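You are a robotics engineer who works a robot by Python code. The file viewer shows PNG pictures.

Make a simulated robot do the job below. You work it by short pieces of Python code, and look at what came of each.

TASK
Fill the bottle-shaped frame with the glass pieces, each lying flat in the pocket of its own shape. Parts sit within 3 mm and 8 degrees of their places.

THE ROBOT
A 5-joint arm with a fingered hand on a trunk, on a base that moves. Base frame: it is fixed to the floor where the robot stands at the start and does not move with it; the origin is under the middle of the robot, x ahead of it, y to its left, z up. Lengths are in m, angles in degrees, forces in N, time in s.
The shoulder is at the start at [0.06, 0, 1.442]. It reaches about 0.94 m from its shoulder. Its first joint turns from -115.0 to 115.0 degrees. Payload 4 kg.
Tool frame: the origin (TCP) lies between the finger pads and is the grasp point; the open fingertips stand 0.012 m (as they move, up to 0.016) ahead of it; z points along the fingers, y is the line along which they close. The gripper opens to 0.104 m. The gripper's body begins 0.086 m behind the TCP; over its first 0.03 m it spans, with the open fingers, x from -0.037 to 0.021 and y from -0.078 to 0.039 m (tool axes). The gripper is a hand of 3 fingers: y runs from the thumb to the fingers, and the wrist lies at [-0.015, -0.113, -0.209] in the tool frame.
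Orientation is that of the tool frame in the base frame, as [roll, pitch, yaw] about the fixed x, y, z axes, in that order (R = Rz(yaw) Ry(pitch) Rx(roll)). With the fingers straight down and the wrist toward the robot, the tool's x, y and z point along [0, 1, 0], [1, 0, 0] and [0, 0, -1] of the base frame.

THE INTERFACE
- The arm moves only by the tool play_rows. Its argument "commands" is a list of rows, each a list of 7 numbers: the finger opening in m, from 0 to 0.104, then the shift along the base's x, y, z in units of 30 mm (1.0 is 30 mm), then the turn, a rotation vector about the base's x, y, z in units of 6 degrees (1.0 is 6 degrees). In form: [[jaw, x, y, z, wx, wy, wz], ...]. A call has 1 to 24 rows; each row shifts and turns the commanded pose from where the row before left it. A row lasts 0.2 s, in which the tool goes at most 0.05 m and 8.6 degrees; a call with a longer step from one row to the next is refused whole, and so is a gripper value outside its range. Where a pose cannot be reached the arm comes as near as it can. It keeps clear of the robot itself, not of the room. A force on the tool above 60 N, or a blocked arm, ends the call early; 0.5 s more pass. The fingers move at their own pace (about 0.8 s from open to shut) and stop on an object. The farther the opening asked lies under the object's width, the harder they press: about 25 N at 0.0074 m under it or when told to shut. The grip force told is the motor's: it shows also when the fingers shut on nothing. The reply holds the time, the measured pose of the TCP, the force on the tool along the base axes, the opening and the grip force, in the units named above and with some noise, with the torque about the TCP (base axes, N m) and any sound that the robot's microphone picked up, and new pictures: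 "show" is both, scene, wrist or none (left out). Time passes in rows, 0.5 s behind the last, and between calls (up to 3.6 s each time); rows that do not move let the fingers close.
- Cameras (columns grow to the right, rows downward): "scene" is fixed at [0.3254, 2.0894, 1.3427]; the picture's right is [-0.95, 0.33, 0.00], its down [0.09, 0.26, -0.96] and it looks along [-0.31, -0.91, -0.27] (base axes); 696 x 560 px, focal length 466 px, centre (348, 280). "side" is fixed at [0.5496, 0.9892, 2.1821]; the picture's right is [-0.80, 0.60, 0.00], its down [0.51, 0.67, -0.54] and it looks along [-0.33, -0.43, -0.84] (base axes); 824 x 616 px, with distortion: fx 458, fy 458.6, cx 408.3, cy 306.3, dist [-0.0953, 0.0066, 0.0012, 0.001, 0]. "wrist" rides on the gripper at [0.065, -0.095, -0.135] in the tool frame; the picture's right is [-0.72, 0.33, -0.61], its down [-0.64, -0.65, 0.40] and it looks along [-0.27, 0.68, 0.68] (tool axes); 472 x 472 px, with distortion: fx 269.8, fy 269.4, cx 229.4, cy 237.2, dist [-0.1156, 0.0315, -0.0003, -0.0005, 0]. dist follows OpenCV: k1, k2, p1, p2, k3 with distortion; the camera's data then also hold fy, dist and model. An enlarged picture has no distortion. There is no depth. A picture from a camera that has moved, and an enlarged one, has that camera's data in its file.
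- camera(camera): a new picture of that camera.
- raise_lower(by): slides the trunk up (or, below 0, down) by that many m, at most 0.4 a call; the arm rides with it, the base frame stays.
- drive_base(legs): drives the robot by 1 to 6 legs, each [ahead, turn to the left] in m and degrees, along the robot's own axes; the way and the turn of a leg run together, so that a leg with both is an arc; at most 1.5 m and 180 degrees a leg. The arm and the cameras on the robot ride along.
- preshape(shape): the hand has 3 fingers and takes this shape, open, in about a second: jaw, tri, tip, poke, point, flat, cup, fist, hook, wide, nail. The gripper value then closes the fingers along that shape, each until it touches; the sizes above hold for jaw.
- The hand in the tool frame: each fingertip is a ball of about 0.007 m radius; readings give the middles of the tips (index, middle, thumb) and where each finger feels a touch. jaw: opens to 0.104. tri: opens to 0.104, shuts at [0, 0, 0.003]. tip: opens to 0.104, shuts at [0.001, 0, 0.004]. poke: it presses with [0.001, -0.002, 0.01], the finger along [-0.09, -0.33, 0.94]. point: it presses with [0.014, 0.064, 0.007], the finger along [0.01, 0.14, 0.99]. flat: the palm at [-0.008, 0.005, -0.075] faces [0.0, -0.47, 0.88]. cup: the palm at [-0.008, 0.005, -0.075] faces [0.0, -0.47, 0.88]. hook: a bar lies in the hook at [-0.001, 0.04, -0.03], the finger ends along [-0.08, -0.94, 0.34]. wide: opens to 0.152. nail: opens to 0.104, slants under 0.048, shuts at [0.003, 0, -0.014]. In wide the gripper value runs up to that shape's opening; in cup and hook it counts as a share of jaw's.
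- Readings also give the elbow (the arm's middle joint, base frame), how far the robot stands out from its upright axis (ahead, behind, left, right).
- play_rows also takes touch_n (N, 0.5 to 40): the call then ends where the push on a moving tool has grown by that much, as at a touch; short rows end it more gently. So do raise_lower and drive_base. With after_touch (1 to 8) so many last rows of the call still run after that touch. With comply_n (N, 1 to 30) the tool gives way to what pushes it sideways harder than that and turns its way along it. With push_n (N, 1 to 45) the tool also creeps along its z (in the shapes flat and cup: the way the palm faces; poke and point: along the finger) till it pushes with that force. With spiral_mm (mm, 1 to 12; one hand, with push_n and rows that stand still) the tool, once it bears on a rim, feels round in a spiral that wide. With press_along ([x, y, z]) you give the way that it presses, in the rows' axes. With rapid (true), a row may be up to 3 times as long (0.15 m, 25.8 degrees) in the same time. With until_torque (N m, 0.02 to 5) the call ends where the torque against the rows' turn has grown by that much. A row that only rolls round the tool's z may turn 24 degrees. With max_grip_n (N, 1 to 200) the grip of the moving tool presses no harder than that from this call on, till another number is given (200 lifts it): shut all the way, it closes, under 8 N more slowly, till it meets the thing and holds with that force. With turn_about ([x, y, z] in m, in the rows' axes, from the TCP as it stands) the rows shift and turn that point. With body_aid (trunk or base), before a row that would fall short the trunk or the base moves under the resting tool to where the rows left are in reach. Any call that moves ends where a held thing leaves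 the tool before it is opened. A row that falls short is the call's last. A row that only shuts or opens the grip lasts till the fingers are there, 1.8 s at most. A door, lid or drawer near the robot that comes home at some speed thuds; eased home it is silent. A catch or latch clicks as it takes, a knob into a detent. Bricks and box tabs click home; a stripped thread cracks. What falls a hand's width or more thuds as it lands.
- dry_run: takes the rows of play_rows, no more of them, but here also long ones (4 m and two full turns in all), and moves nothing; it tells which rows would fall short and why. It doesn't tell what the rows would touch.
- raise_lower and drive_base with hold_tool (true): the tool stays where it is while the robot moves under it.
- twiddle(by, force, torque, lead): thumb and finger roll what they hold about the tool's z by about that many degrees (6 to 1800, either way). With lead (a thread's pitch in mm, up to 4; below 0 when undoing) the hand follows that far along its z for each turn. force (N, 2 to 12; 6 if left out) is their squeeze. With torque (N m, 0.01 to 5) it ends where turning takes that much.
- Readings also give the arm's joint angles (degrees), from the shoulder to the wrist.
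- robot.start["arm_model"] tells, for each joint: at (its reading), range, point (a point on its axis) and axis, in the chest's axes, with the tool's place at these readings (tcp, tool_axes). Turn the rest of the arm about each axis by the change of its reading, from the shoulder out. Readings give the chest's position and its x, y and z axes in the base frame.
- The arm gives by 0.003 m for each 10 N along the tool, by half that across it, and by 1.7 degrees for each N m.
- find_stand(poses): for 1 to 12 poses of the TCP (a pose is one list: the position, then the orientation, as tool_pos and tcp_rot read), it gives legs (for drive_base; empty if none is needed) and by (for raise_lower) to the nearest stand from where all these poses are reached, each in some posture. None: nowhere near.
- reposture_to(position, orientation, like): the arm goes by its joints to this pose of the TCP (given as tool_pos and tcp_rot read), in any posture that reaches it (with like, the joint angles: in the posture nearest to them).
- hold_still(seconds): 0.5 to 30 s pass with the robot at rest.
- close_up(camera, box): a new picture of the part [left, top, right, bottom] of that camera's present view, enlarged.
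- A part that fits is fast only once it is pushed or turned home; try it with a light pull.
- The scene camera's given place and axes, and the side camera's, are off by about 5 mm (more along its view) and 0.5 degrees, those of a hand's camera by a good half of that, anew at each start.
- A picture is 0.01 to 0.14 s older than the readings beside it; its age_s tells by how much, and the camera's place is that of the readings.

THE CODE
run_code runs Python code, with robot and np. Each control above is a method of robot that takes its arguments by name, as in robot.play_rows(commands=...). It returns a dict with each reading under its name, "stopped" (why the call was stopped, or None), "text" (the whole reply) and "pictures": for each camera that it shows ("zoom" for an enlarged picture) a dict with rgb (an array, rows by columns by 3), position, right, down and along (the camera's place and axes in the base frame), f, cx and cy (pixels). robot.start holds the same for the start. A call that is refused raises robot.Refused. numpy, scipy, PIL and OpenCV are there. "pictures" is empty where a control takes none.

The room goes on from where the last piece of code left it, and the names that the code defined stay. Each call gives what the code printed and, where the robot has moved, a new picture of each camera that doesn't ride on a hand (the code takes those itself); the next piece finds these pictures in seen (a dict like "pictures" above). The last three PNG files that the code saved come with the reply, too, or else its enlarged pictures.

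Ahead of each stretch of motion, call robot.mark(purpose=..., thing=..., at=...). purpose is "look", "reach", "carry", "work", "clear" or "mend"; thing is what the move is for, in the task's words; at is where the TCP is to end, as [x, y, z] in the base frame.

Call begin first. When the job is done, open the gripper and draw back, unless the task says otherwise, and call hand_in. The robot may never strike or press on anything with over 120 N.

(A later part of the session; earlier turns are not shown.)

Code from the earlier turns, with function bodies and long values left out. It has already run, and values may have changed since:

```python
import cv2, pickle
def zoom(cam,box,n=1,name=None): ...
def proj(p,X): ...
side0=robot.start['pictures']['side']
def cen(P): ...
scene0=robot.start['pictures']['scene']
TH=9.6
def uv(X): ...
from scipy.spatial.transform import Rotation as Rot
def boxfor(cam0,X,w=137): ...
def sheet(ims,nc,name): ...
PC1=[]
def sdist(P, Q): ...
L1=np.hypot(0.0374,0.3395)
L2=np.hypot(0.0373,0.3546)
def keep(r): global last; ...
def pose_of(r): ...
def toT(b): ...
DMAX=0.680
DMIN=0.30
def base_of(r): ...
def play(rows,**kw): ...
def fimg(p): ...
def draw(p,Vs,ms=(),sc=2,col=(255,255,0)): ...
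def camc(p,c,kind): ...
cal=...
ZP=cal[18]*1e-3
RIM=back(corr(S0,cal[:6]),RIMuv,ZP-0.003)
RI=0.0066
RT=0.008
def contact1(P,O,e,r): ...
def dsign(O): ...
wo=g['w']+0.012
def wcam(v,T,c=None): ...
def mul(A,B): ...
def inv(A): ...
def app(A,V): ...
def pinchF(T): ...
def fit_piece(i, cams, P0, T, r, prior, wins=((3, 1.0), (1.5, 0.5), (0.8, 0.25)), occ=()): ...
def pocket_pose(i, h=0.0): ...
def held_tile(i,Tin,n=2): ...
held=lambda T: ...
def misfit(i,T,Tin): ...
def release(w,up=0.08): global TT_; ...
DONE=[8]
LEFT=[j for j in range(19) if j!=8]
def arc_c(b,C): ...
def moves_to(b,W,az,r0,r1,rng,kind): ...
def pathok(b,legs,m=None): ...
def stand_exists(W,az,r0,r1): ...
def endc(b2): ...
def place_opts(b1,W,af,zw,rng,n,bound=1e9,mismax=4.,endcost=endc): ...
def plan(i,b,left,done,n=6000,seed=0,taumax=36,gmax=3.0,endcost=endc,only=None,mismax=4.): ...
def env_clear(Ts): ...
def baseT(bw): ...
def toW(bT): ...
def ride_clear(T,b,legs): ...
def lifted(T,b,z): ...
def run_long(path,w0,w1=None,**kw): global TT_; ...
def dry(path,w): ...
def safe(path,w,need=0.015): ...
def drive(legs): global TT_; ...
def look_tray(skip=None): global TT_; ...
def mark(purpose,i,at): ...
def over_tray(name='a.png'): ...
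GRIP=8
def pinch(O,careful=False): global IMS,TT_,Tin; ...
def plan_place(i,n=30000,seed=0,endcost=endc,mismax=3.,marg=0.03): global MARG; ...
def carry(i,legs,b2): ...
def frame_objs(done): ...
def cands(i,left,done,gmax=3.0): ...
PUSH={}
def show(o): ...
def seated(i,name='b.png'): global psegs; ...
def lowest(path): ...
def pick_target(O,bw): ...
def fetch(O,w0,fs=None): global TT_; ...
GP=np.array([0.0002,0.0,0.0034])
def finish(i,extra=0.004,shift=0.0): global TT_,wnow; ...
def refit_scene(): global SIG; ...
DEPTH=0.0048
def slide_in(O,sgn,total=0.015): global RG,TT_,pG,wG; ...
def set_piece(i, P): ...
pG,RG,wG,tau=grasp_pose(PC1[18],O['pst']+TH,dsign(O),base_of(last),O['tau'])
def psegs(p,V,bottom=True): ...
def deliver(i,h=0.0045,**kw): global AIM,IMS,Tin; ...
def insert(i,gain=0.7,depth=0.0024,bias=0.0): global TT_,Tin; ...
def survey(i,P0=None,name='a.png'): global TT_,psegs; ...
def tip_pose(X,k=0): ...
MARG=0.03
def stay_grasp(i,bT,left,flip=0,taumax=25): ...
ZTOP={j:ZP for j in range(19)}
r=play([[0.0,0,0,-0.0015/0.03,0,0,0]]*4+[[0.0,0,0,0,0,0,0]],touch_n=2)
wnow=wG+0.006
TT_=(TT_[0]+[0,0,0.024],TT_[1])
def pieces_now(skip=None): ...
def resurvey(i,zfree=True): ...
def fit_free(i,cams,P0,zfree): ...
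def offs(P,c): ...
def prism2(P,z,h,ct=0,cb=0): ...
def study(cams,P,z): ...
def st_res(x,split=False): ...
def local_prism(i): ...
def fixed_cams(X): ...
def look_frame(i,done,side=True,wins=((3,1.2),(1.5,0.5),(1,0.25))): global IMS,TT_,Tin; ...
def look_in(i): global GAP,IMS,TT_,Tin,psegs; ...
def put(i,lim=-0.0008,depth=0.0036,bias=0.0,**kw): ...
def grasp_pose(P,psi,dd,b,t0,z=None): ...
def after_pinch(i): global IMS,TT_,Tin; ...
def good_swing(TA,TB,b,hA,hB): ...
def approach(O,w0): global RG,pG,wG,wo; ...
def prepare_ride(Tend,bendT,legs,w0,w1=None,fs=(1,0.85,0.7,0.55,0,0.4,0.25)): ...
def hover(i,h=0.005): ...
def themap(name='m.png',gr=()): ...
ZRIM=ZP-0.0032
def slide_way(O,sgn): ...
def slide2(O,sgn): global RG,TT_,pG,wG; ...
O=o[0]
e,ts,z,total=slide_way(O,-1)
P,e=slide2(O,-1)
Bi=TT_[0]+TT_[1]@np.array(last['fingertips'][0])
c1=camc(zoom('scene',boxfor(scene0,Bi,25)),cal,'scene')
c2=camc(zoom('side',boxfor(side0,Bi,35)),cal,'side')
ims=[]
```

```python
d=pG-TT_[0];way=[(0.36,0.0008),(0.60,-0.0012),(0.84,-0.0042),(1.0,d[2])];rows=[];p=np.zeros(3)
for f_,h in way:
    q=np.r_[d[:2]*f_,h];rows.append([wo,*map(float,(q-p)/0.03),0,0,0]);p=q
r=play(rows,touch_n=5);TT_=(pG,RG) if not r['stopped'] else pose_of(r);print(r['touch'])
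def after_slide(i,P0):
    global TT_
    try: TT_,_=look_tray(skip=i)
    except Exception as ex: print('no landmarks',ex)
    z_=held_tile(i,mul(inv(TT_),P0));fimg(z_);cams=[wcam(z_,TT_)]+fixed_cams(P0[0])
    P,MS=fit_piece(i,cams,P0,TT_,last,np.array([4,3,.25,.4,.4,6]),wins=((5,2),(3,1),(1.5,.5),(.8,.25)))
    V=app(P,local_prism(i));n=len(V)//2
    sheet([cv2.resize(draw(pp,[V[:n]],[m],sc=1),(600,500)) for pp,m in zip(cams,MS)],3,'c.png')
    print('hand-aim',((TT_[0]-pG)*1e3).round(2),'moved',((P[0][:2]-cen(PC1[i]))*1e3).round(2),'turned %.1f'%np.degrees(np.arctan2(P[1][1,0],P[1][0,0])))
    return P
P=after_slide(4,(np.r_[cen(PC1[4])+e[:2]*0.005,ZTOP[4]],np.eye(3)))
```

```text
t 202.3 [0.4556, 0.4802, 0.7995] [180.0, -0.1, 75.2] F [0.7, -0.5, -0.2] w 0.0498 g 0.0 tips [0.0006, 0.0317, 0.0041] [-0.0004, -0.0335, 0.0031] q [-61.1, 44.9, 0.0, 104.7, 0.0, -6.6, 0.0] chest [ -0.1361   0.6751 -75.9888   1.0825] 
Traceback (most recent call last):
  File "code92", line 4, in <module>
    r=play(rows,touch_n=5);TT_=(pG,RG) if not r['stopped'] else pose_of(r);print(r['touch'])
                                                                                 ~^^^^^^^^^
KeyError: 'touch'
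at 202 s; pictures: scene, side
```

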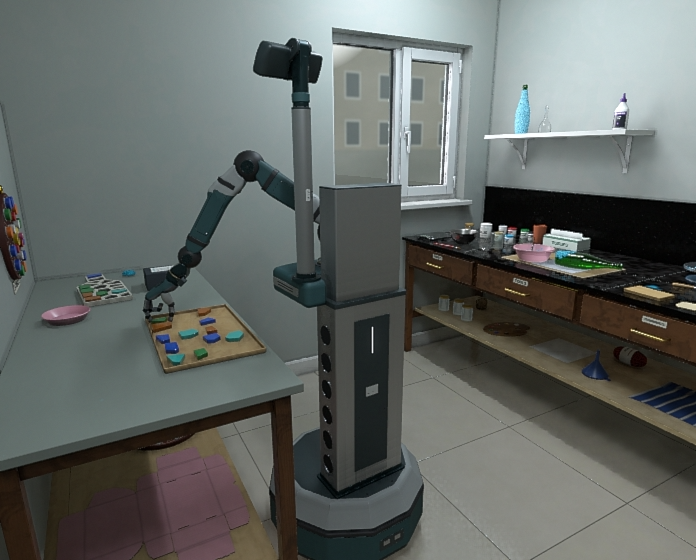

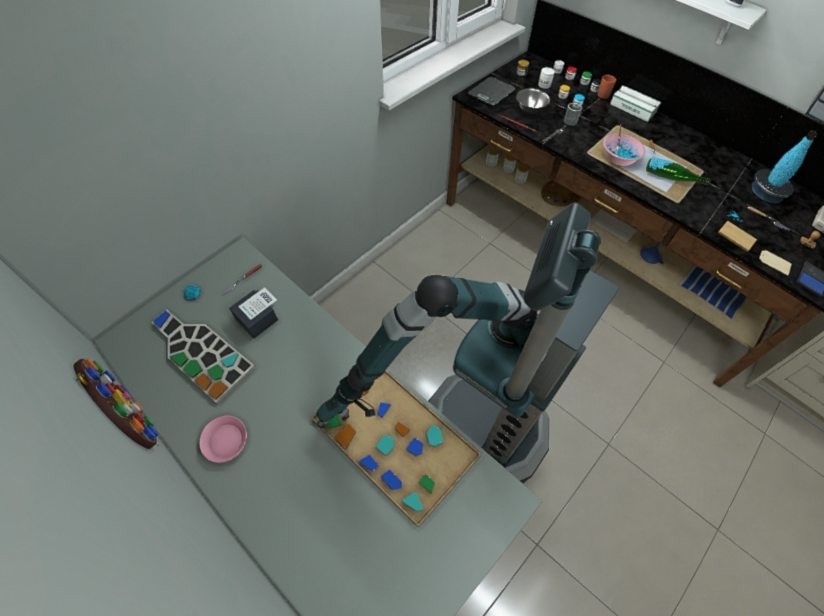

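```python
def after_slide(i,P0):
    global TT_
    try: TT_,_=look_tray(skip=i)
    except Exception as ex: print('no landmarks',ex)
    z_=held_tile(i,mul(inv(TT_),P0));fimg(z_);cams=[wcam(z_,TT_)]+fixed_cams(P0[0])
    P,MS=fit_piece(i,cams,P0,TT_,last,np.array([4,3,.25,.4,.4,6]),wins=((5,2),(3,1),(1.5,.5),(.8,.25)))
    V=app(P,local_prism(i));n=len(V)//2
    sheet([cv2.resize(draw(pp,[V[:n]],[m],sc=1),(600,500)) for pp,m in zip(cams,MS)],3,'c.png')
    print('hand-aim',((TT_[0]-pG)*1e3).round(2),'moved',((P[0][:2]-cen(PC1[i]))*1e3).round(2),'turned %.1f'%np.degrees(np.arctan2(P[1][1,0],P[1][0,0])))
    return P
P=after_slide(4,(np.r_[cen(PC1[4])+e[:2]*0.004,ZTOP[4]],np.eye(3)))
```

```text
locate [-1.11 -0.77 -0.5  -0.01  0.    0.02] sd [0.25 0.15 0.51 0.12 0.12 0.11] n 67 med -0.01 mad 0.02 out 0.00
   true-aim [ 0.61  0.15 -1.46]
piece [-0.58  0.6  -0.06  0.05 -0.05  1.74] sd [0.13 0.15 0.15 0.35 0.34 0.52] n [69, 61, 46] med -0.01 mad 0.08 out 0.07
hand-aim [ 0.61  0.15 -1.46] moved [-4.22  1.82] turned 1.7
at 202 s; pictures: c.png
```

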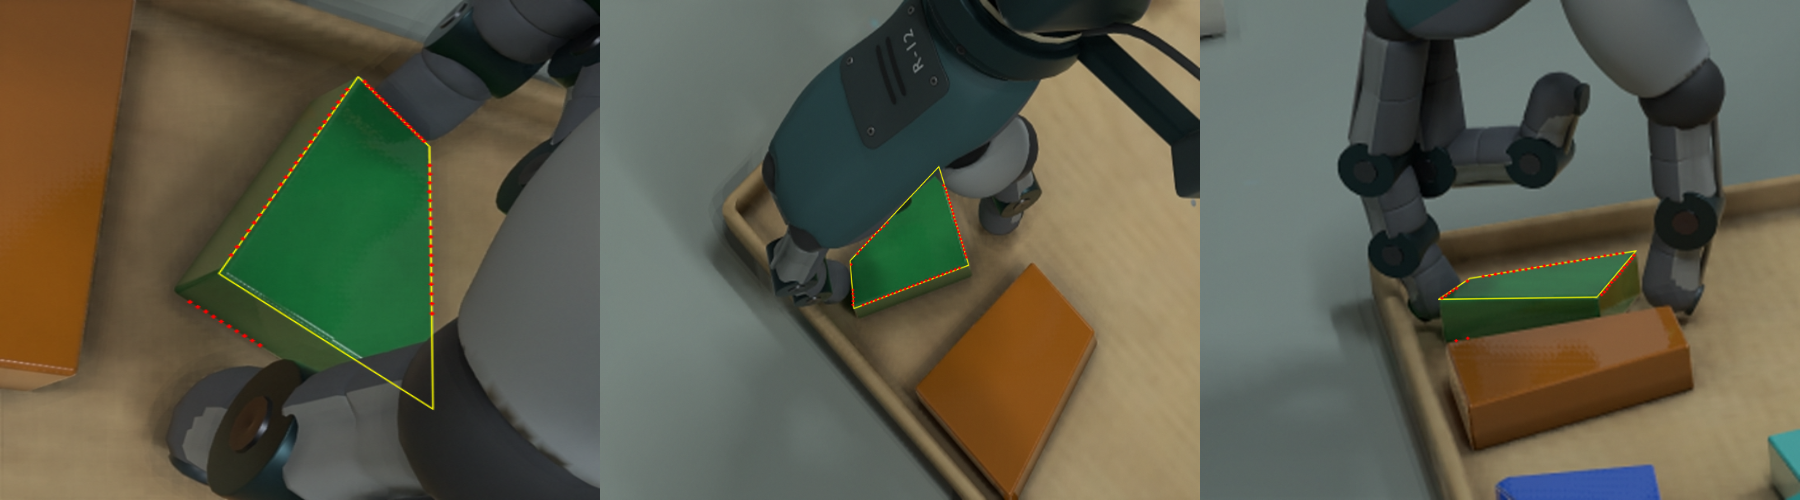

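```python
def close_after_slide(i,P,dz=0.0):
    global TT_
    set_piece(i,P);F=pinchF(TT_);G=TT_[0]+TT_[1]@GP
    psi=np.degrees(np.arctan2(F[1,0],F[0,0]));ee=F[:2,0];Oq=G[:2]+ee*((cen(PC1[i])-G[:2])@ee)
    s1,_=contact1(PC1[i],Oq,ee,RI);s2,_=contact1(PC1[i],Oq,-ee,RT);mid=Oq+ee*((s1-RI)-(s2-RT))/2
    print('piece will move',((G[:2]-mid)*1e3).round(1),'line off centre %.1f'%(((G[:2]-cen(PC1[i]))@F[:2,1])*1e3),'w %.1f'%((s1-RI+s2-RT)*1e3));PC1[i]=PC1[i]+(G[:2]-mid)
    r=play([[0.0,0,0,float(dz/0.03),0,0,0]]+([[0.0,0,0,0,0,0,0]] if dz else []),max_grip_n=GRIP);TT_=(TT_[0]+[0,0,dz],TT_[1]);print('   touch',r.get('touch'))
    if last['grip_force']<4: r=play([[0.0,0,0,0,0,0,0]],max_grip_n=GRIP)
    return after_pinch(i)
close_after_slide(4,P,0.0008)
```

```text
piece will move [-3.9  1. ] line off centre 0.6 w 41.2
t 203.6 [0.455, 0.4793, 0.8001] [180.0, -0.1, 75.2] F [0.3, 0.0, 0.7] w 0.0371 g 7.4 tips [-0.0002, 0.0259, 0.0046] [-0.0002, -0.0259, 0.0031] q [-61.1, 44.8, 0.0, 104.7, 0.0, -6.5, 0.0] chest [ -0.136    0.6751 -75.9832   1.0825] 
   touch [[0.0011, 0.0207, 0.0035], None, [-0.0001, -0.0209, 0.0034]]
locate [-0.88  0.03 -0.49 -0.01  0.    0.02] sd [0.38 0.16 0.64 0.12 0.12 0.12] n 66 med -0.00 mad 0.03 out 0.18
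   true-aim [-0.09 -0.03  0.36]
piece [ 0.52  0.05  0.01  0.11 -0.02  2.17] sd [0.28 0.13 0.17 0.43 0.38 0.56] n [47, 41, 27] med 0.02 mad 0.06 out 0.03
   pinch height over underside 10.4
at 204 s; pictures: scene, side, c.png
```

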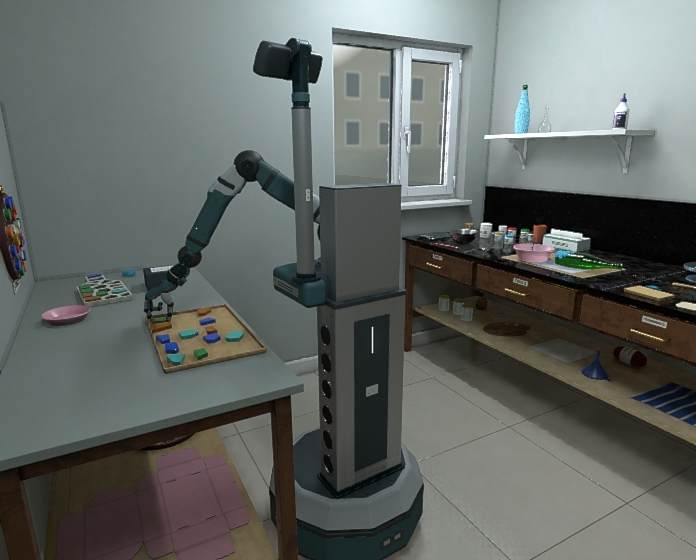

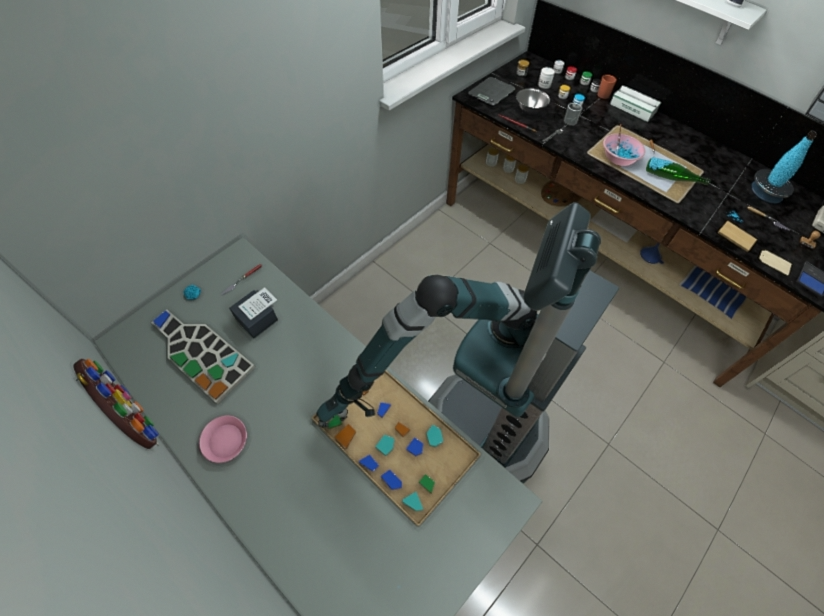

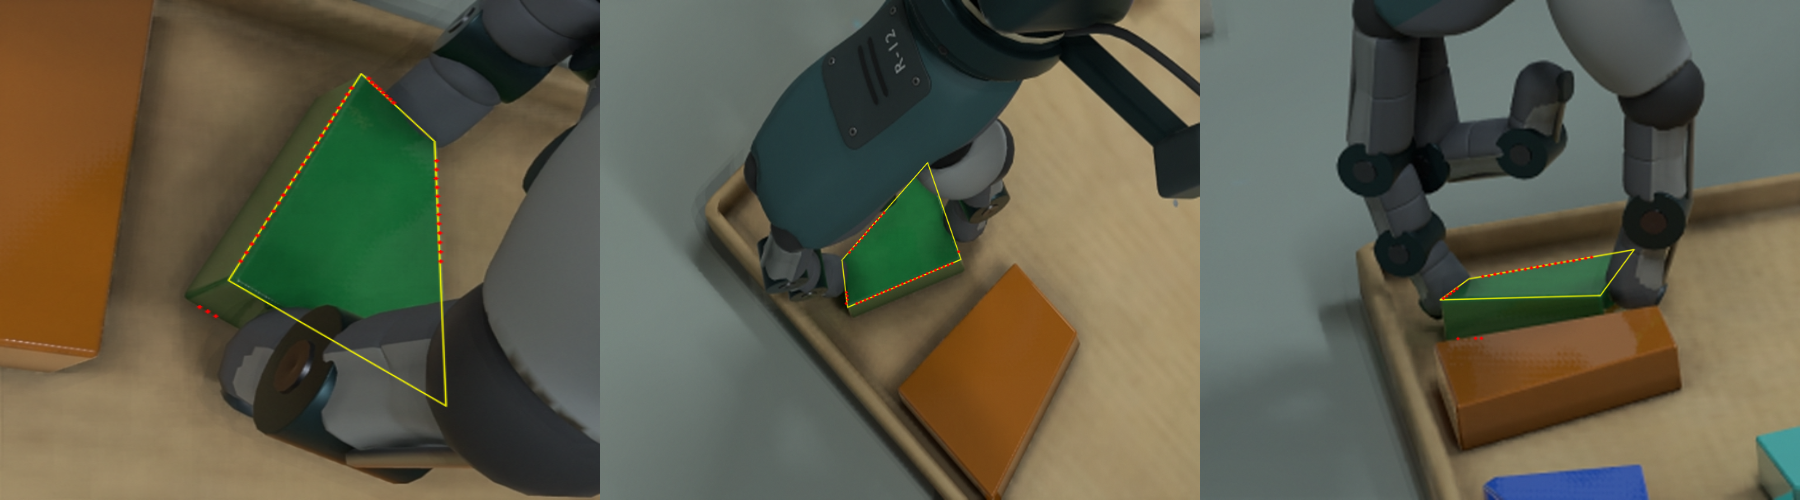

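```python
g_,low=deliver(4)
```

```text
place plan cost 3.6 az -21.0 rho 0.66 mis 0.1 [[0.603, -5.578]] [ -0.004   0.086 -91.161] clear 0.032
ride f 1 z 0.878 box 0.14 wall 0.17
   q min [-70.  39.  51.  -7.  -0.] max [-61.  63. 105.  28.  -0.] box 0.386 wall 0.169 every row is in reach
t 205.9 [0.6477, 0.5514, 0.8796] [-179.8, 0.2, 84.0] F [-0.5, 0.1, -0.8] w 0.0366 g 8.3 tips [-0.0002, 0.0259, 0.0046] [-0.0002, -0.0259, 0.0031] q [-69.9, 63.0, 0.0, 51.5, 0.0, 28.6, -0.1] chest [ -0.136    0.6752 -75.9832   1.0825] 
   read-aim [ 0.08 -0.48  1.6 ] [-0.08  0.2  -0.19]
t 209.2 [0.7481, -0.115, 0.8798] [-180.0, 0.0, 78.5] F [-0.1, -0.9, 0.3] w 0.0366 g 7.8 tips [-0.0002, 0.0259, 0.0046] [-0.0002, -0.0259, 0.0031] q [-69.9, 62.8, 0.0, 51.8, 0.0, 28.4, -0.1] chest [ -0.0182   0.0846 -81.5409   1.0809] 
   landed [ -0.004   0.086 -91.141] error [1. 1.] 0.0 clear 0.032
locate [-0.48  0.07 -0.22 -0.1  -0.12 -0.06] sd [0.18 0.17 0.2  0.12 0.12 0.05] n 507 med -0.05 mad 0.07 out 0.00
   true-aim [-0.91  0.12 -0.01] [-0.11 -0.09 -0.08]
piece [ 0.26  0.06 -0.17 -0.84 -0.03 -0.19] sd [0.22 0.14 0.13 0.55 0.45 0.57] n [47, 47, 46] med 0.00 mad 0.09 out 0.01
   off [-1.01  0.51 66.08] rot [-0.9   0.03 -0.38] gaps [-0.27  1.63  1.99  0.53] low 65.9
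tilt -1.1 [-70.  69.  50.  24.  -0.]
   q min [-70.  63.  50.  24.  -0.] max [-70.  69.  52.  28.  -0.] box 0.118 wall 0.181 every row is in reach
t 210.6 [0.7505, -0.1138, 0.8184] [-179.8, 0.3, 78.8] F [0.0, 0.3, -0.8] w 0.0365 g 8.0 tips [-0.0002, 0.0259, 0.0046] [-0.0002, -0.0259, 0.0031] q [-70.0, 69.3, 0.0, 49.7, 0.0, 24.2, -0.5] chest [ -0.0177   0.0861 -81.5466   1.0805] 
   read-aim [1.41 1.12 1.09] [0.01 0.16 0.  ]
locate [-0.85 -0.36 -1.   -0.05 -0.1  -0.06] sd [0.08 0.08 0.19 0.12 0.12 0.05] n 455 med -0.06 mad 0.08 out 0.00
   true-aim [ 0.3   1.   -0.51] [-0.04  0.07  0.01]
piece [-0.02  0.08  0.22  0.14  0.12  0.03] sd [0.2  0.13 0.13 0.53 0.44 0.57] n [47, 49, 47] med 0.03 mad 0.07 out 0.00
   off [0.26 1.05 4.2 ] rot [-0.93  0.37  0.04] gaps [ 1.05  1.88  1.1  -0.15] low 4.0
at 211 s; pictures: scene, side, a.png
```

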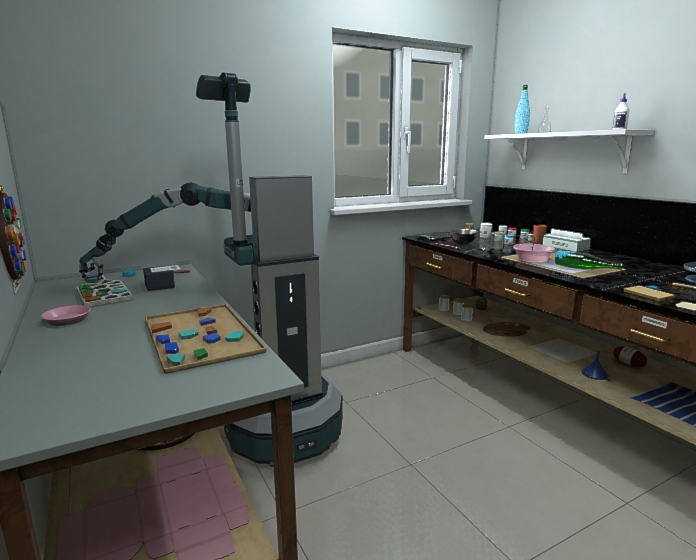

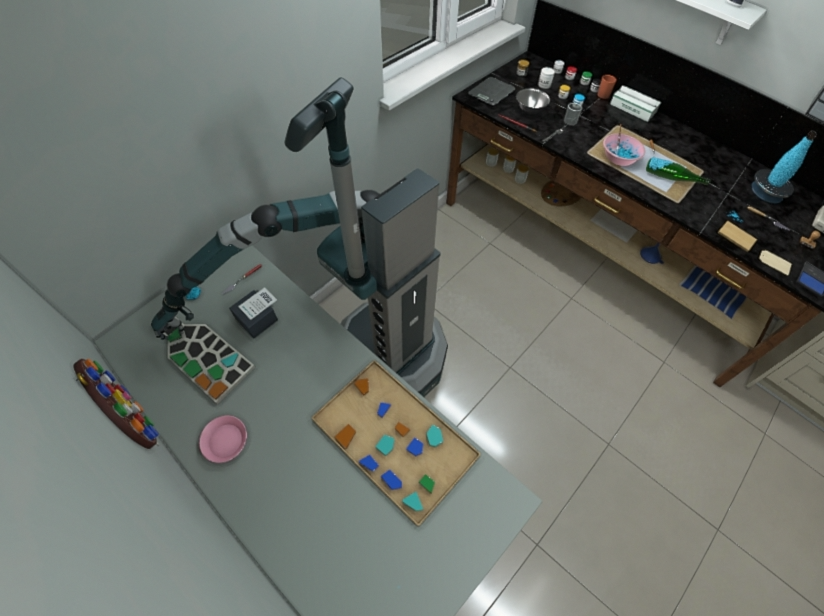

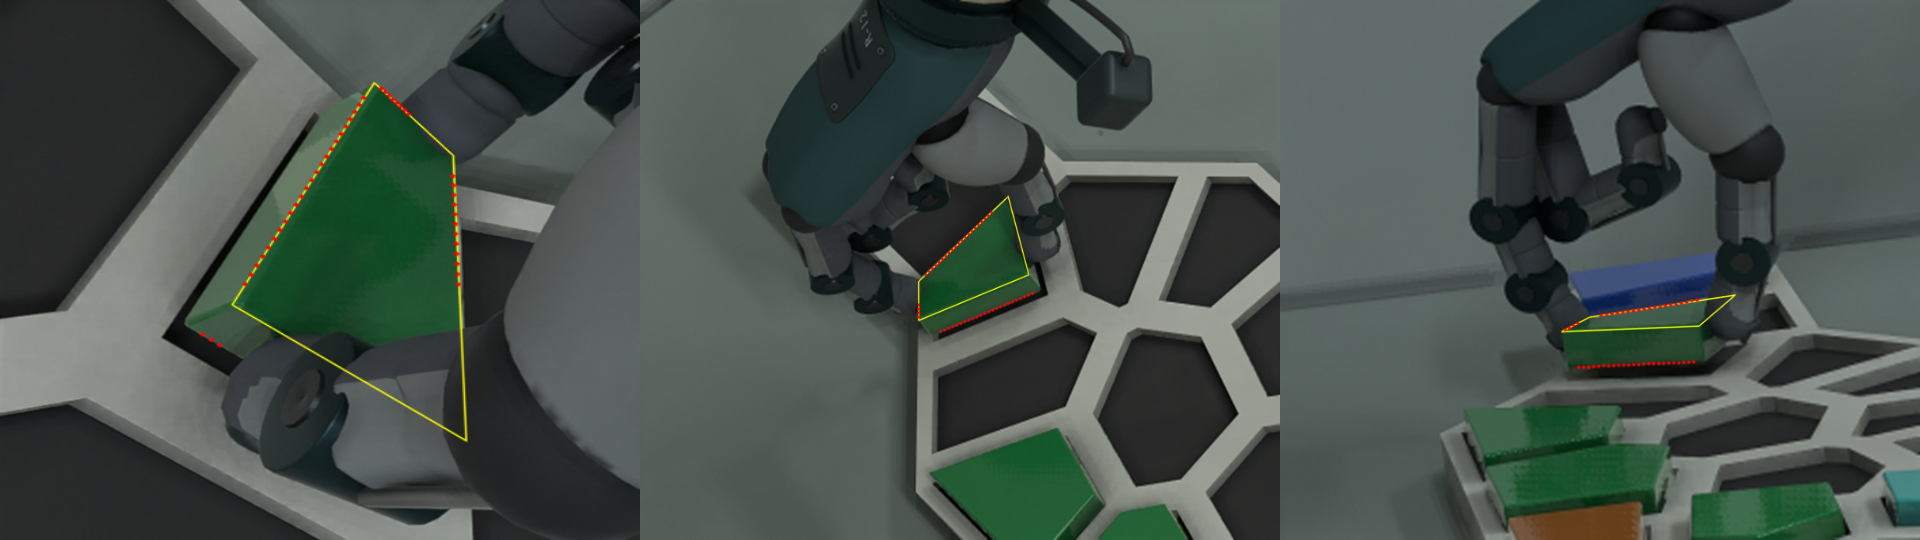

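```python
put(4,depth=0.003)
```

```text
insert [-0.17 -0.75 -7.51] [-0. -0. -0.] tilt -1.0
t 212.0 [0.7514, -0.1148, 0.8114] [-179.8, 0.3, 78.8] F [0.1, 0.7, 0.7] w 0.0372 g 7.9 tips [-0.0002, 0.0259, 0.0046] [0.0013, -0.0257, 0.0028] q [-69.9, 70.0, 0.0, 49.2, 0.0, 23.9, -0.5] chest [ -0.0178   0.086  -81.5531   1.0805] 
locate [-0.73 -0.39 -0.45 -0.06 -0.09 -0.01] sd [0.08 0.08 0.19 0.12 0.12 0.05] n 433 med -0.06 mad 0.07 out 0.00
piece [-0.02  0.3   0.04  1.95 -0.23 -0.35] sd [0.27 0.17 0.2  0.84 0.53 0.57] n [44, 20, 21] med 0.03 mad 0.14 out 0.00
   off [ 0.61  0.6  -1.92] rot [ 0.93 -0.22 -0.33] gaps [1.34 1.3  0.52 0.13] low -2.2
highest corner -1.6 gap 0.13
t 214.5 [0.7493, -0.1168, 0.8789] [-179.8, 0.4, 78.8] F [-0.1, -0.1, 0.3] w 0.0455 g 0.0 tips [0.0, 0.0294, 0.0041] [-0.0004, -0.0299, 0.004] q [-69.8, 63.5, 0.0, 50.5, 0.0, 29.1, -0.6] chest [ -0.0177   0.0861 -81.5466   1.0805] 
seated? shift [-0.2  0.8  0.2] tilt [-1.7 -0.5 -0.5] [45, 34]
at 215 s; pictures: scene, side, a.png, b.png
```

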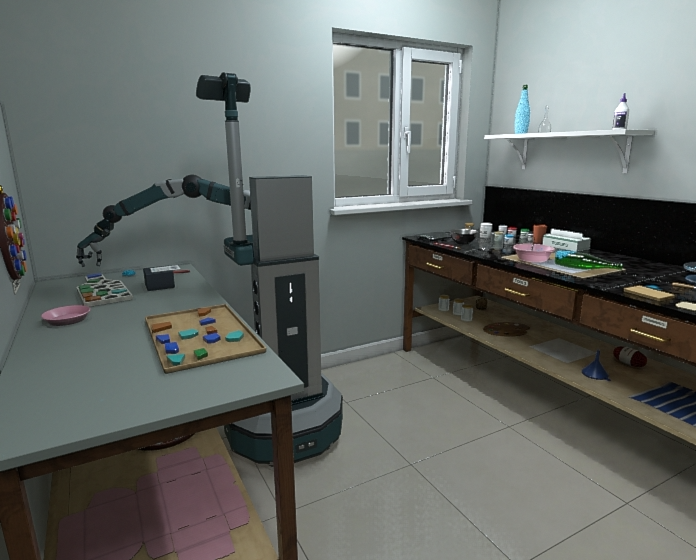

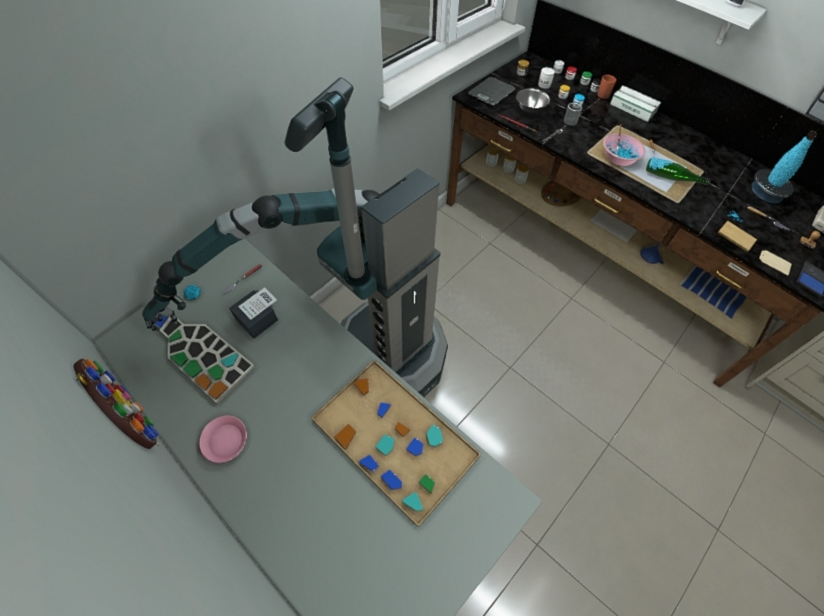

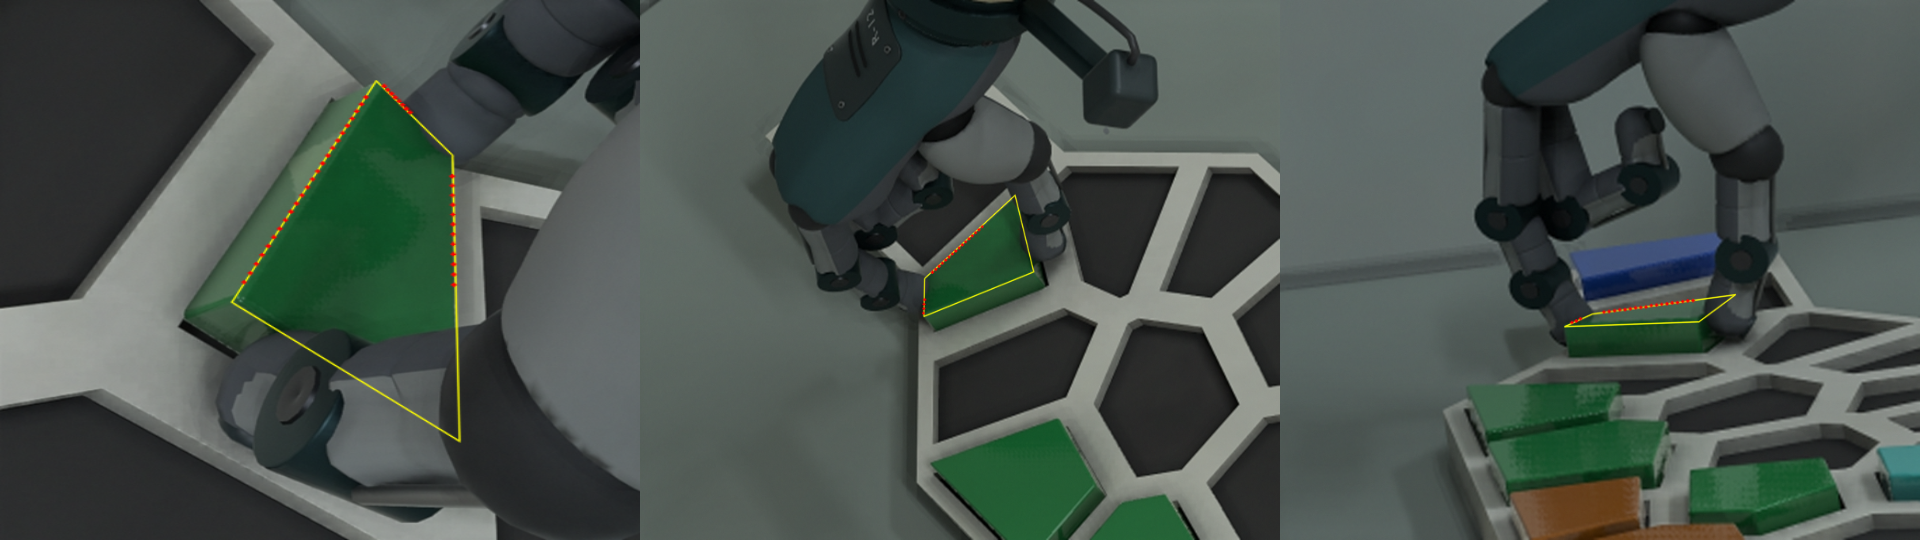

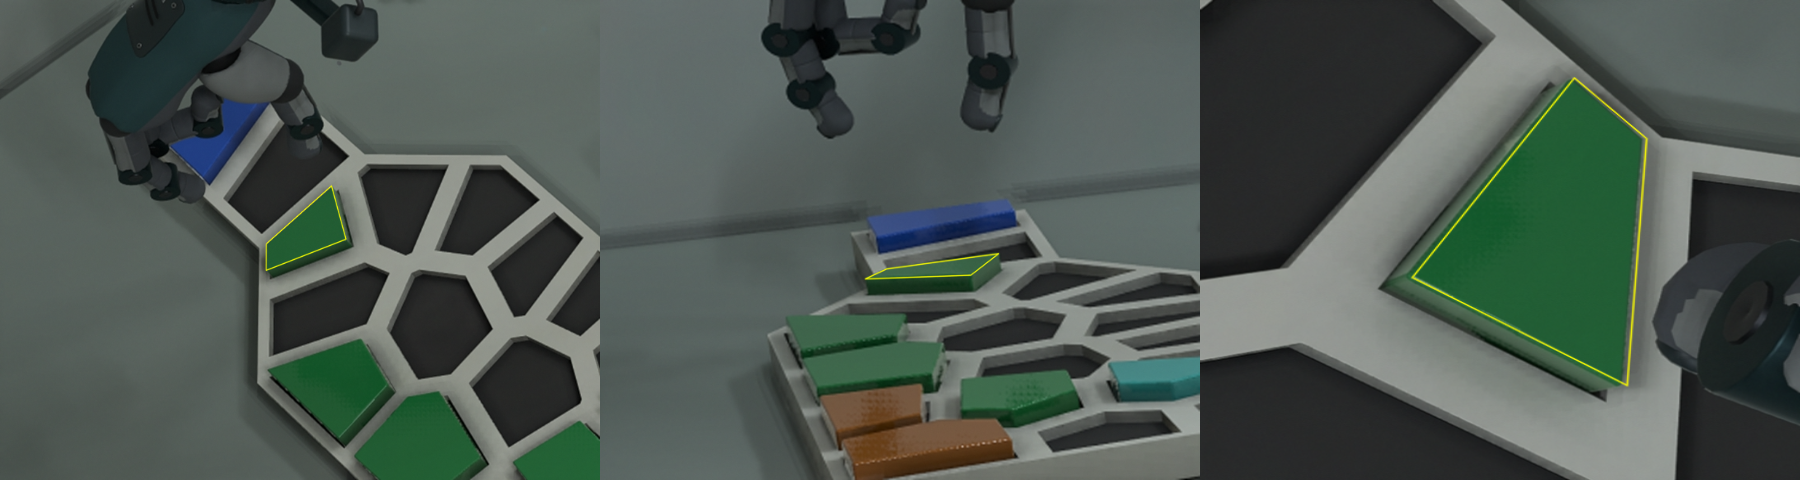

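```python
P=survey(4,pocket_pose(4,-DEPTH),'b.png')
bT=toT(base_of(last));PUSH[3]=True
o=plan(3,bT,LEFT,DONE,n=40000,seed=2,taumax=38,gmax=3.0)
for x in o[:4]: show(x)
```

```text
locate [ 0.22 -0.13 -0.13 -0.08 -0.1  -0.02] sd [0.19 0.18 0.22 0.12 0.13 0.05] n 431 med -0.04 mad 0.07 out 0.00
   off [-0.21  0.59 -4.47] rot [-0.67 -0.23 -0.45] gaps [0.49 1.48 1.25 0.26] low -4.6
underside heights [-4.6 -4.2 -4.2 -4.3] 
corners [[-16.0, 18.0], [-22.0, -18.0], [21.0, -7.0], [27.0, 9.0]] mad 0.06
p3 cost 14.1 g 0.3(a3 off3 vm17 cl80) tau -10 flip 1 psf 8 az -10/-4 rho 0.66/0.66 mis 3.0 [[-0.52, 3.43]] [ -0.01   0.61 -87.71] [[0.76, -11.74]] [ -0.06  -0.14 -99.46]
      room index/thumb [24.2 32.8]
p3 cost 15.3 g 0.5(a1 off4 vm16 cl83) tau -7 flip 1 psf 5 az -10/-4 rho 0.66/0.66 mis 3.6 [[-0.53, 3.54]] [ -0.01   0.61 -87.6 ] [[0.75, -11.71]] [ -0.05  -0.14 -99.31]
      room index/thumb [24.2 30.6]
p3 cost 16.0 g 0.4(a7 off3 vm13 cl72) tau -12 flip 1 psf 11 az -10/-4 rho 0.66/0.65 mis 3.7 [[-0.52, 3.47]] [ -0.01   0.61 -87.68] [[0.76, -10.59]] [ -0.05  -0.14 -98.26]
      room index/thumb [21.3 29.7]
p3 cost 16.5 g 0.2(a7 off1 vm15 cl74) tau -14 flip 1 psf 11 az -13/-7 rho 0.66/0.61 mis 0.0 [[-0.54, 6.49], [0.0, 22.98]] [ -0.02   0.63 -61.68] [[0.0, -35.13], [0.77, 13.1]] [ -0.03  -0.14 -83.71]
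      room index/thumb [23.2 31.7]
at 215 s; pictures: b.png
```

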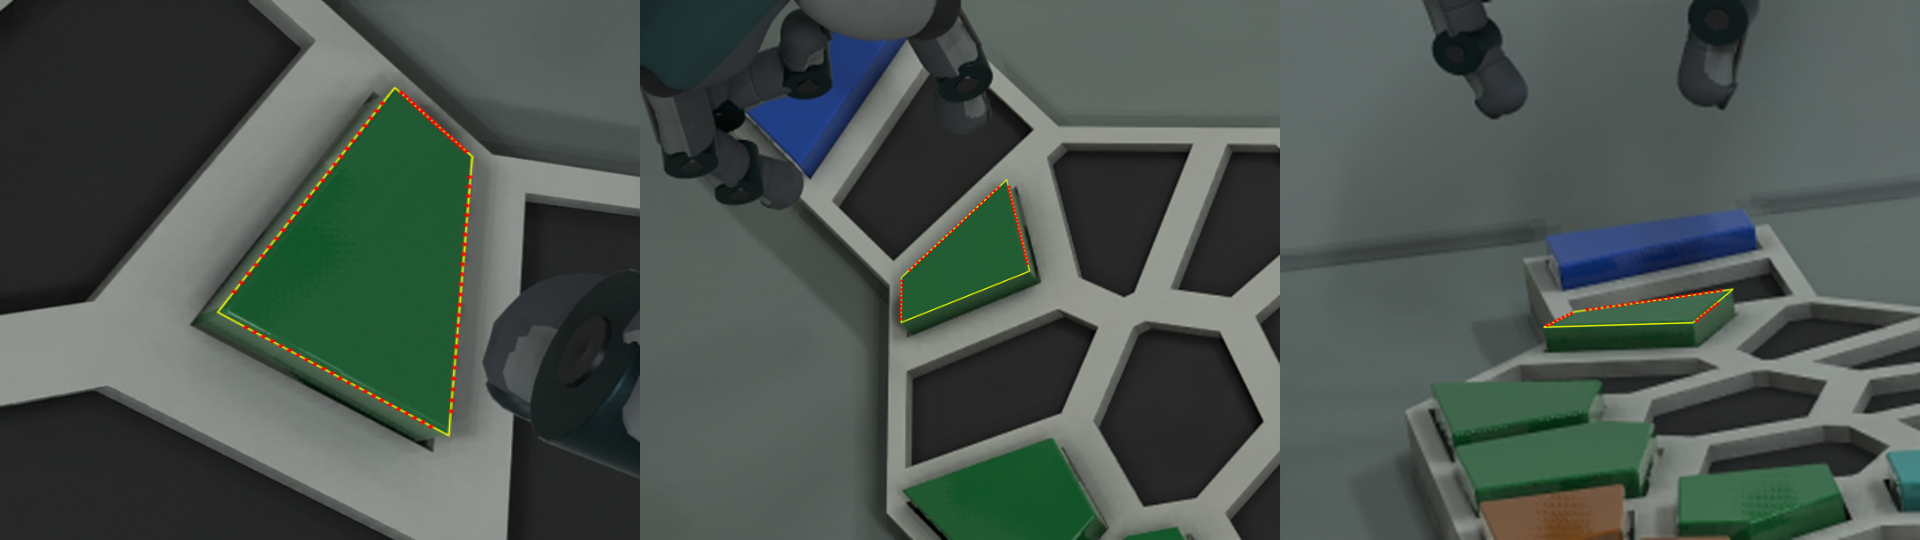

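```python
print(DMAX,DMIN,L1,L2,MARG)
oo=list(o)
for s in (5,6,7):
    oo+=plan(3,bT,LEFT,DONE,n=40000,seed=s,taumax=20,gmax=1.5)
oo.sort(key=lambda x:x['cost'])
for x in oo[:6]: show(x)
```

```text
0.68 0.3 0.34155381713574806 0.35655637702893495 0.03
p3 cost 13.3 g 0.0(a3 off0 vm14 cl77) tau -10 flip 1 psf 8 az -10/-4 rho 0.66/0.66 mis 2.9 [[-0.53, 3.47]] [ -0.01   0.62 -87.67] [[0.76, -11.66]] [ -0.05  -0.14 -99.33]
      room index/thumb [22.3 34.3]
p3 cost 13.5 g 0.1(a3 off1 vm15 cl78) tau -10 flip 1 psf 8 az -10/-4 rho 0.66/0.66 mis 3.0 [[-0.53, 3.45]] [ -0.01   0.61 -87.7 ] [[0.76, -11.22]] [ -0.05  -0.14 -98.92]
      room index/thumb [23.2 34.4]
p3 cost 14.0 g 0.5(a1 off4 vm16 cl83) tau -8 flip 1 psf 5 az -11/-4 rho 0.66/0.64 mis 2.7 [[-0.53, 3.42]] [ -0.01   0.62 -87.73] [[0.76, -8.73]] [ -0.04  -0.14 -96.46]
      room index/thumb [24.2 30.6]
p3 cost 14.1 g 0.0(a1 off0 vm12 cl79) tau -7 flip 1 psf 5 az -10/-4 rho 0.66/0.64 mis 3.6 [[-0.53, 3.71]] [ -0.01   0.62 -87.43] [[0.76, -8.54]] [ -0.03  -0.14 -95.97]
      room index/thumb [20.3 33.8]
p3 cost 14.1 g 0.1(a1 off2 vm14 cl81) tau -7 flip 1 psf 5 az -10/-4 rho 0.66/0.66 mis 3.5 [[-0.53, 3.98]] [ -0.01   0.61 -87.17] [[0.76, -11.45]] [ -0.05  -0.14 -98.62]
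      room index/thumb [22.3 32.1]
p3 cost 14.1 g 0.3(a3 off3 vm17 cl80) tau -10 flip 1 psf 8 az -10/-4 rho 0.66/0.66 mis 3.0 [[-0.52, 3.43]] [ -0.01   0.61 -87.71] [[0.76, -11.74]] [ -0.06  -0.14 -99.46]
      room index/thumb [24.2 32.8]
at 215 s; pictures: none, as the robot has not moved
```

```python
def slide_way(O,sgn):
    i=O['i'];e=pinchF((pG,RG))[:,0]*sgn;Rb=RI if sgn<0 else RT
    xs,hs=((4.6,7.2,8.0),(10.2,5.2,0)) if sgn<0 else ((6.7,8.7,9.4),(9.3,3.9,0))
    G=pG+RG@GP;B0=G-e*(wo/2+Rb);hf=G[2]-ZRIM
    ts=np.arange(0,0.03,0.00025);s=np.array([-sdist(RIM,(B0+e*t)[None,:2])[0][0] for t in ts])
    z=np.maximum(0,np.interp(s*1e3,xs,hs)*1e-3-hf);total=ts[np.argmax(s>xs[-1]*1e-3+0.0005)]
    print('start s %.1f total %.1f free run %.1f'%(s[0]*1e3,total*1e3,(wo-wG)/2*1e3));return e,ts,z,total
def slide2(O,sgn):
    global TT_,pG,RG,wG
    i=O['i'];e,ts,z,total=slide_way(O,sgn);p0=pG.copy()
    P2=PC1[i]+e[:2]*total;pG,RG,wG,tau=grasp_pose(P2,O['pst']+TH,dsign(O),base_of(last),O['tau'],z=ZTOP[i])
    t1=ts[np.argmax(z<z[0]-1e-5)];t0=min(0.003,t1/2)
    tt=np.r_[np.linspace(t0,t1,max(2,int(np.ceil((t1-t0)/0.0035))+1)),t1+(total-t1)*np.array([0.5,0.8])];zz=np.interp(tt,ts,z)
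    way=[p0+e*t0/2+[0,0,zz[0]+0.003]]+[p0+e*t+[0,0,h] for t,h in zip(tt,zz)]+[pG]
    rv=np.degrees(Rot.from_matrix(RG@TT_[1].T).as_rotvec())/6/len(way);rows=[];p=TT_[0]
    for q in way: rows.append([wo,*map(float,(q-p)/0.03),*map(float,rv)]);p=q
    print((np.array(rows)[:,1:4]*30).round(1).tolist())
    r=play(rows,touch_n=5);TT_=(pG,RG) if not r['stopped'] else pose_of(r);print(r.get('touch'))
    gone=total-(TT_[0]-pG)@-e
    return after_slide(i,(np.r_[cen(PC1[i])+e[:2]*max(0,gone-(wo-wG)/2-(0.002 if r['stopped'] else 0)),ZTOP[i]],np.eye(3))),e
O=oo[0];O['cl']=0.0055
fetch(O,wnow)
e,ts,z,total=slide_way(O,+1);print(e,uv(e)-uv(np.zeros(3)))
```

```text
ride f 0.5 z 0.878 box 0.05 wall 0.22
   q min [-71.  59.  50.  29.  -1.] max [-70.  63.  55.  67.  82.] box 0.049 wall 0.181 every row is in reach
t 217.9 [0.6432, -0.0618, 0.878] [-142.9, 0.5, -2.7] F [0.7, 0.3, -0.2] w 0.0455 g 0.0 tips [0.0, 0.0294, 0.0041] [-0.0004, -0.0299, 0.004] q [-70.7, 59.0, 0.0, 55.0, 0.0, 66.6, 81.8] chest [ -0.0178   0.0861 -81.5466   1.0805] 
   read-aim [-0.72  0.01  0.  ] [ 0.01 -0.09 -0.12]
t 221.0 [0.5581, 0.5002, 0.8788] [-142.9, 0.4, 1.3] F [-0.3, -0.7, 0.7] w 0.0455 g 0.0 tips [0.0, 0.0294, 0.0041] [-0.0004, -0.0299, 0.004] q [-70.6, 59.0, 0.0, 55.0, 0.0, 66.4, 81.7] chest [ -0.1119   0.6023 -77.6495   1.0803] 
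   landed [ -0.01    0.613 -87.25 ] error [-1. -5.] 0.4 clear 0.038
grasp tau -9.4 w 57.9 open 65.9 [-77.  72.  48.  98. 165.]
   q min [-77.  58.  49.  67.  82.] max [-71.  70.  55. 101. 165.] box 0.379 wall 0.224 every row is in reach
t 224.9 [0.4452, 0.538, 0.8151] [179.8, 9.4, -77.9] F [-0.8, -0.2, 1.0] w 0.0641 g 0.1 tips [0.0002, 0.0392, 0.0044] [0.0007, -0.0406, 0.0019] q [-77.6, 70.2, 0.0, 48.5, 0.0, 99.6, 164.7] chest [ -0.112    0.6026 -77.6788   1.0803] 
   read-aim [-1.53  1.42 -0.72] [-0.02  0.2   0.13]
locate [ 0.31  0.18  0.08 -0.   -0.01  0.02] sd [0.19 0.26 0.21 0.07 0.09 0.08] n 196 med 0.10 mad 0.12 out 0.11
   true-aim [-1.37  2.   -0.98]
start s -7.3 total 17.2 free run 4.0
[-0.9781 -0.2079  0.    ] [-0.9991 -0.0419]
at 225 s; pictures: scene, side, a.png
```

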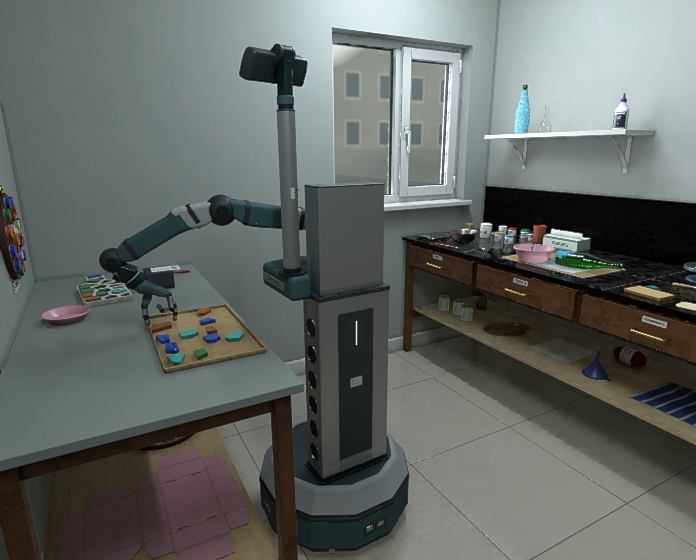

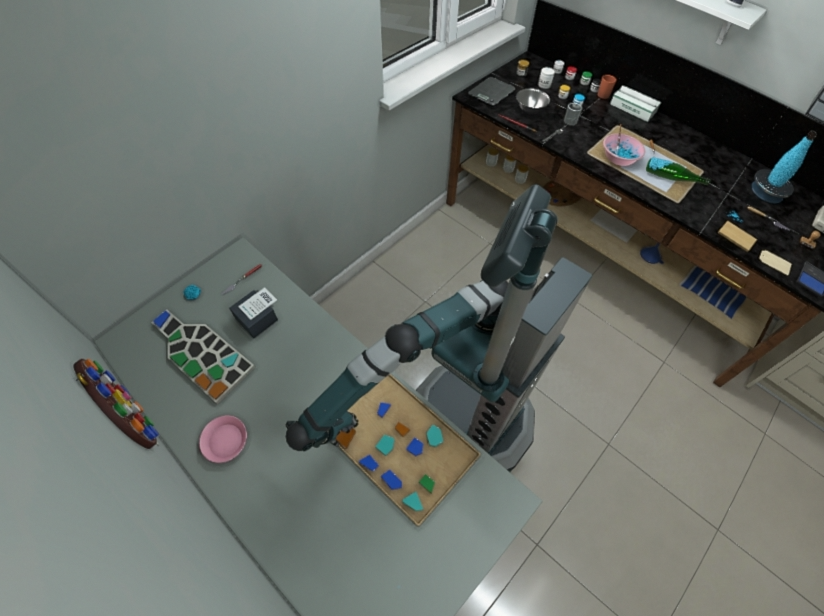

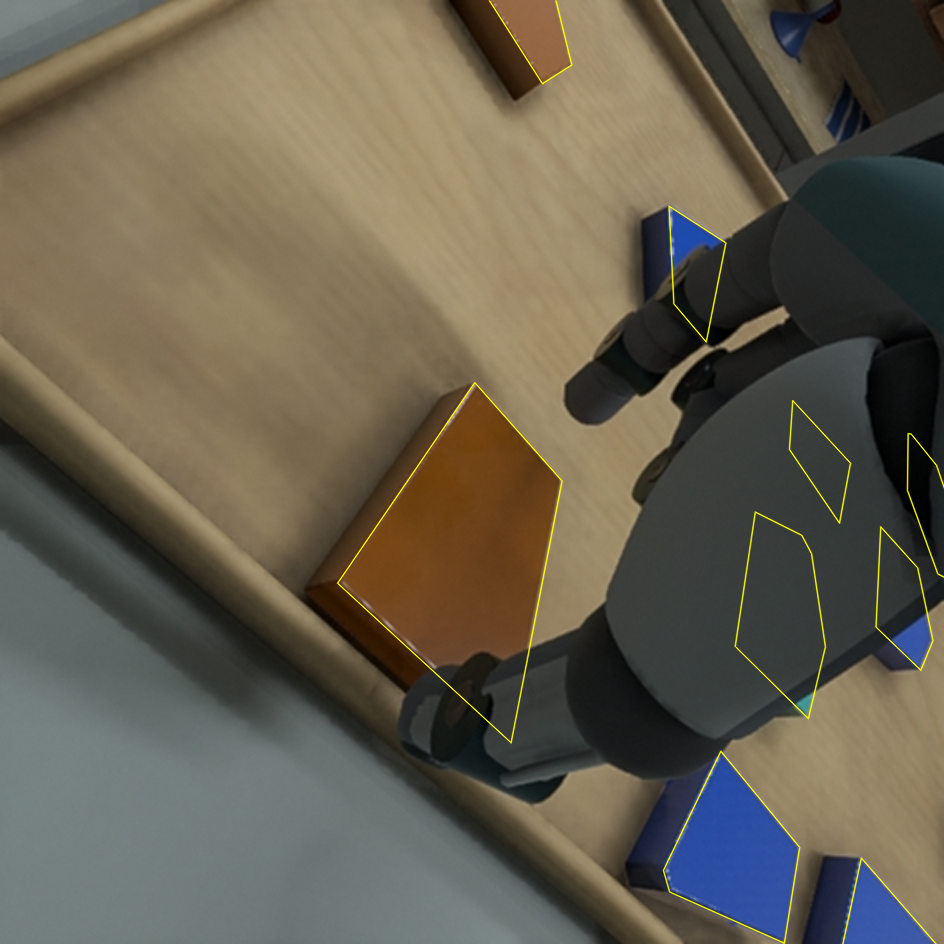

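```python
ims=[]
for k in (2,0):
    Bt=TT_[0]+TT_[1]@np.array(last['fingertips'][k])
    c1=camc(zoom('scene',boxfor(scene0,Bt,30)),cal,'scene');fimg(c1)
    eu=pinchF(TT_)[:,0];ez=np.array([0,0,1.])
    polys=[np.array([Bt+r_*(np.cos(a)*eu+np.sin(a)*ez) for a in np.linspace(0,2*np.pi,24,endpoint=False)]) for r_ in(0.0003,0.007,0.009)]
    im=draw(c1,polys,sc=1);q=proj(c1,Bt[None])[0];print(im.shape,q)
    x,y=int(q[0]),int(q[1]);ims.append(cv2.resize(im[max(0,y-90):y+90,max(0,x-100):x+100],(800,720),interpolation=cv2.INTER_CUBIC))
sheet(ims,2,'a.png')
```

```text
(560, 696, 3) [416.2587 328.667 ]
(560, 696, 3) [418.286  322.9244]
at 225 s; pictures: a.png
```

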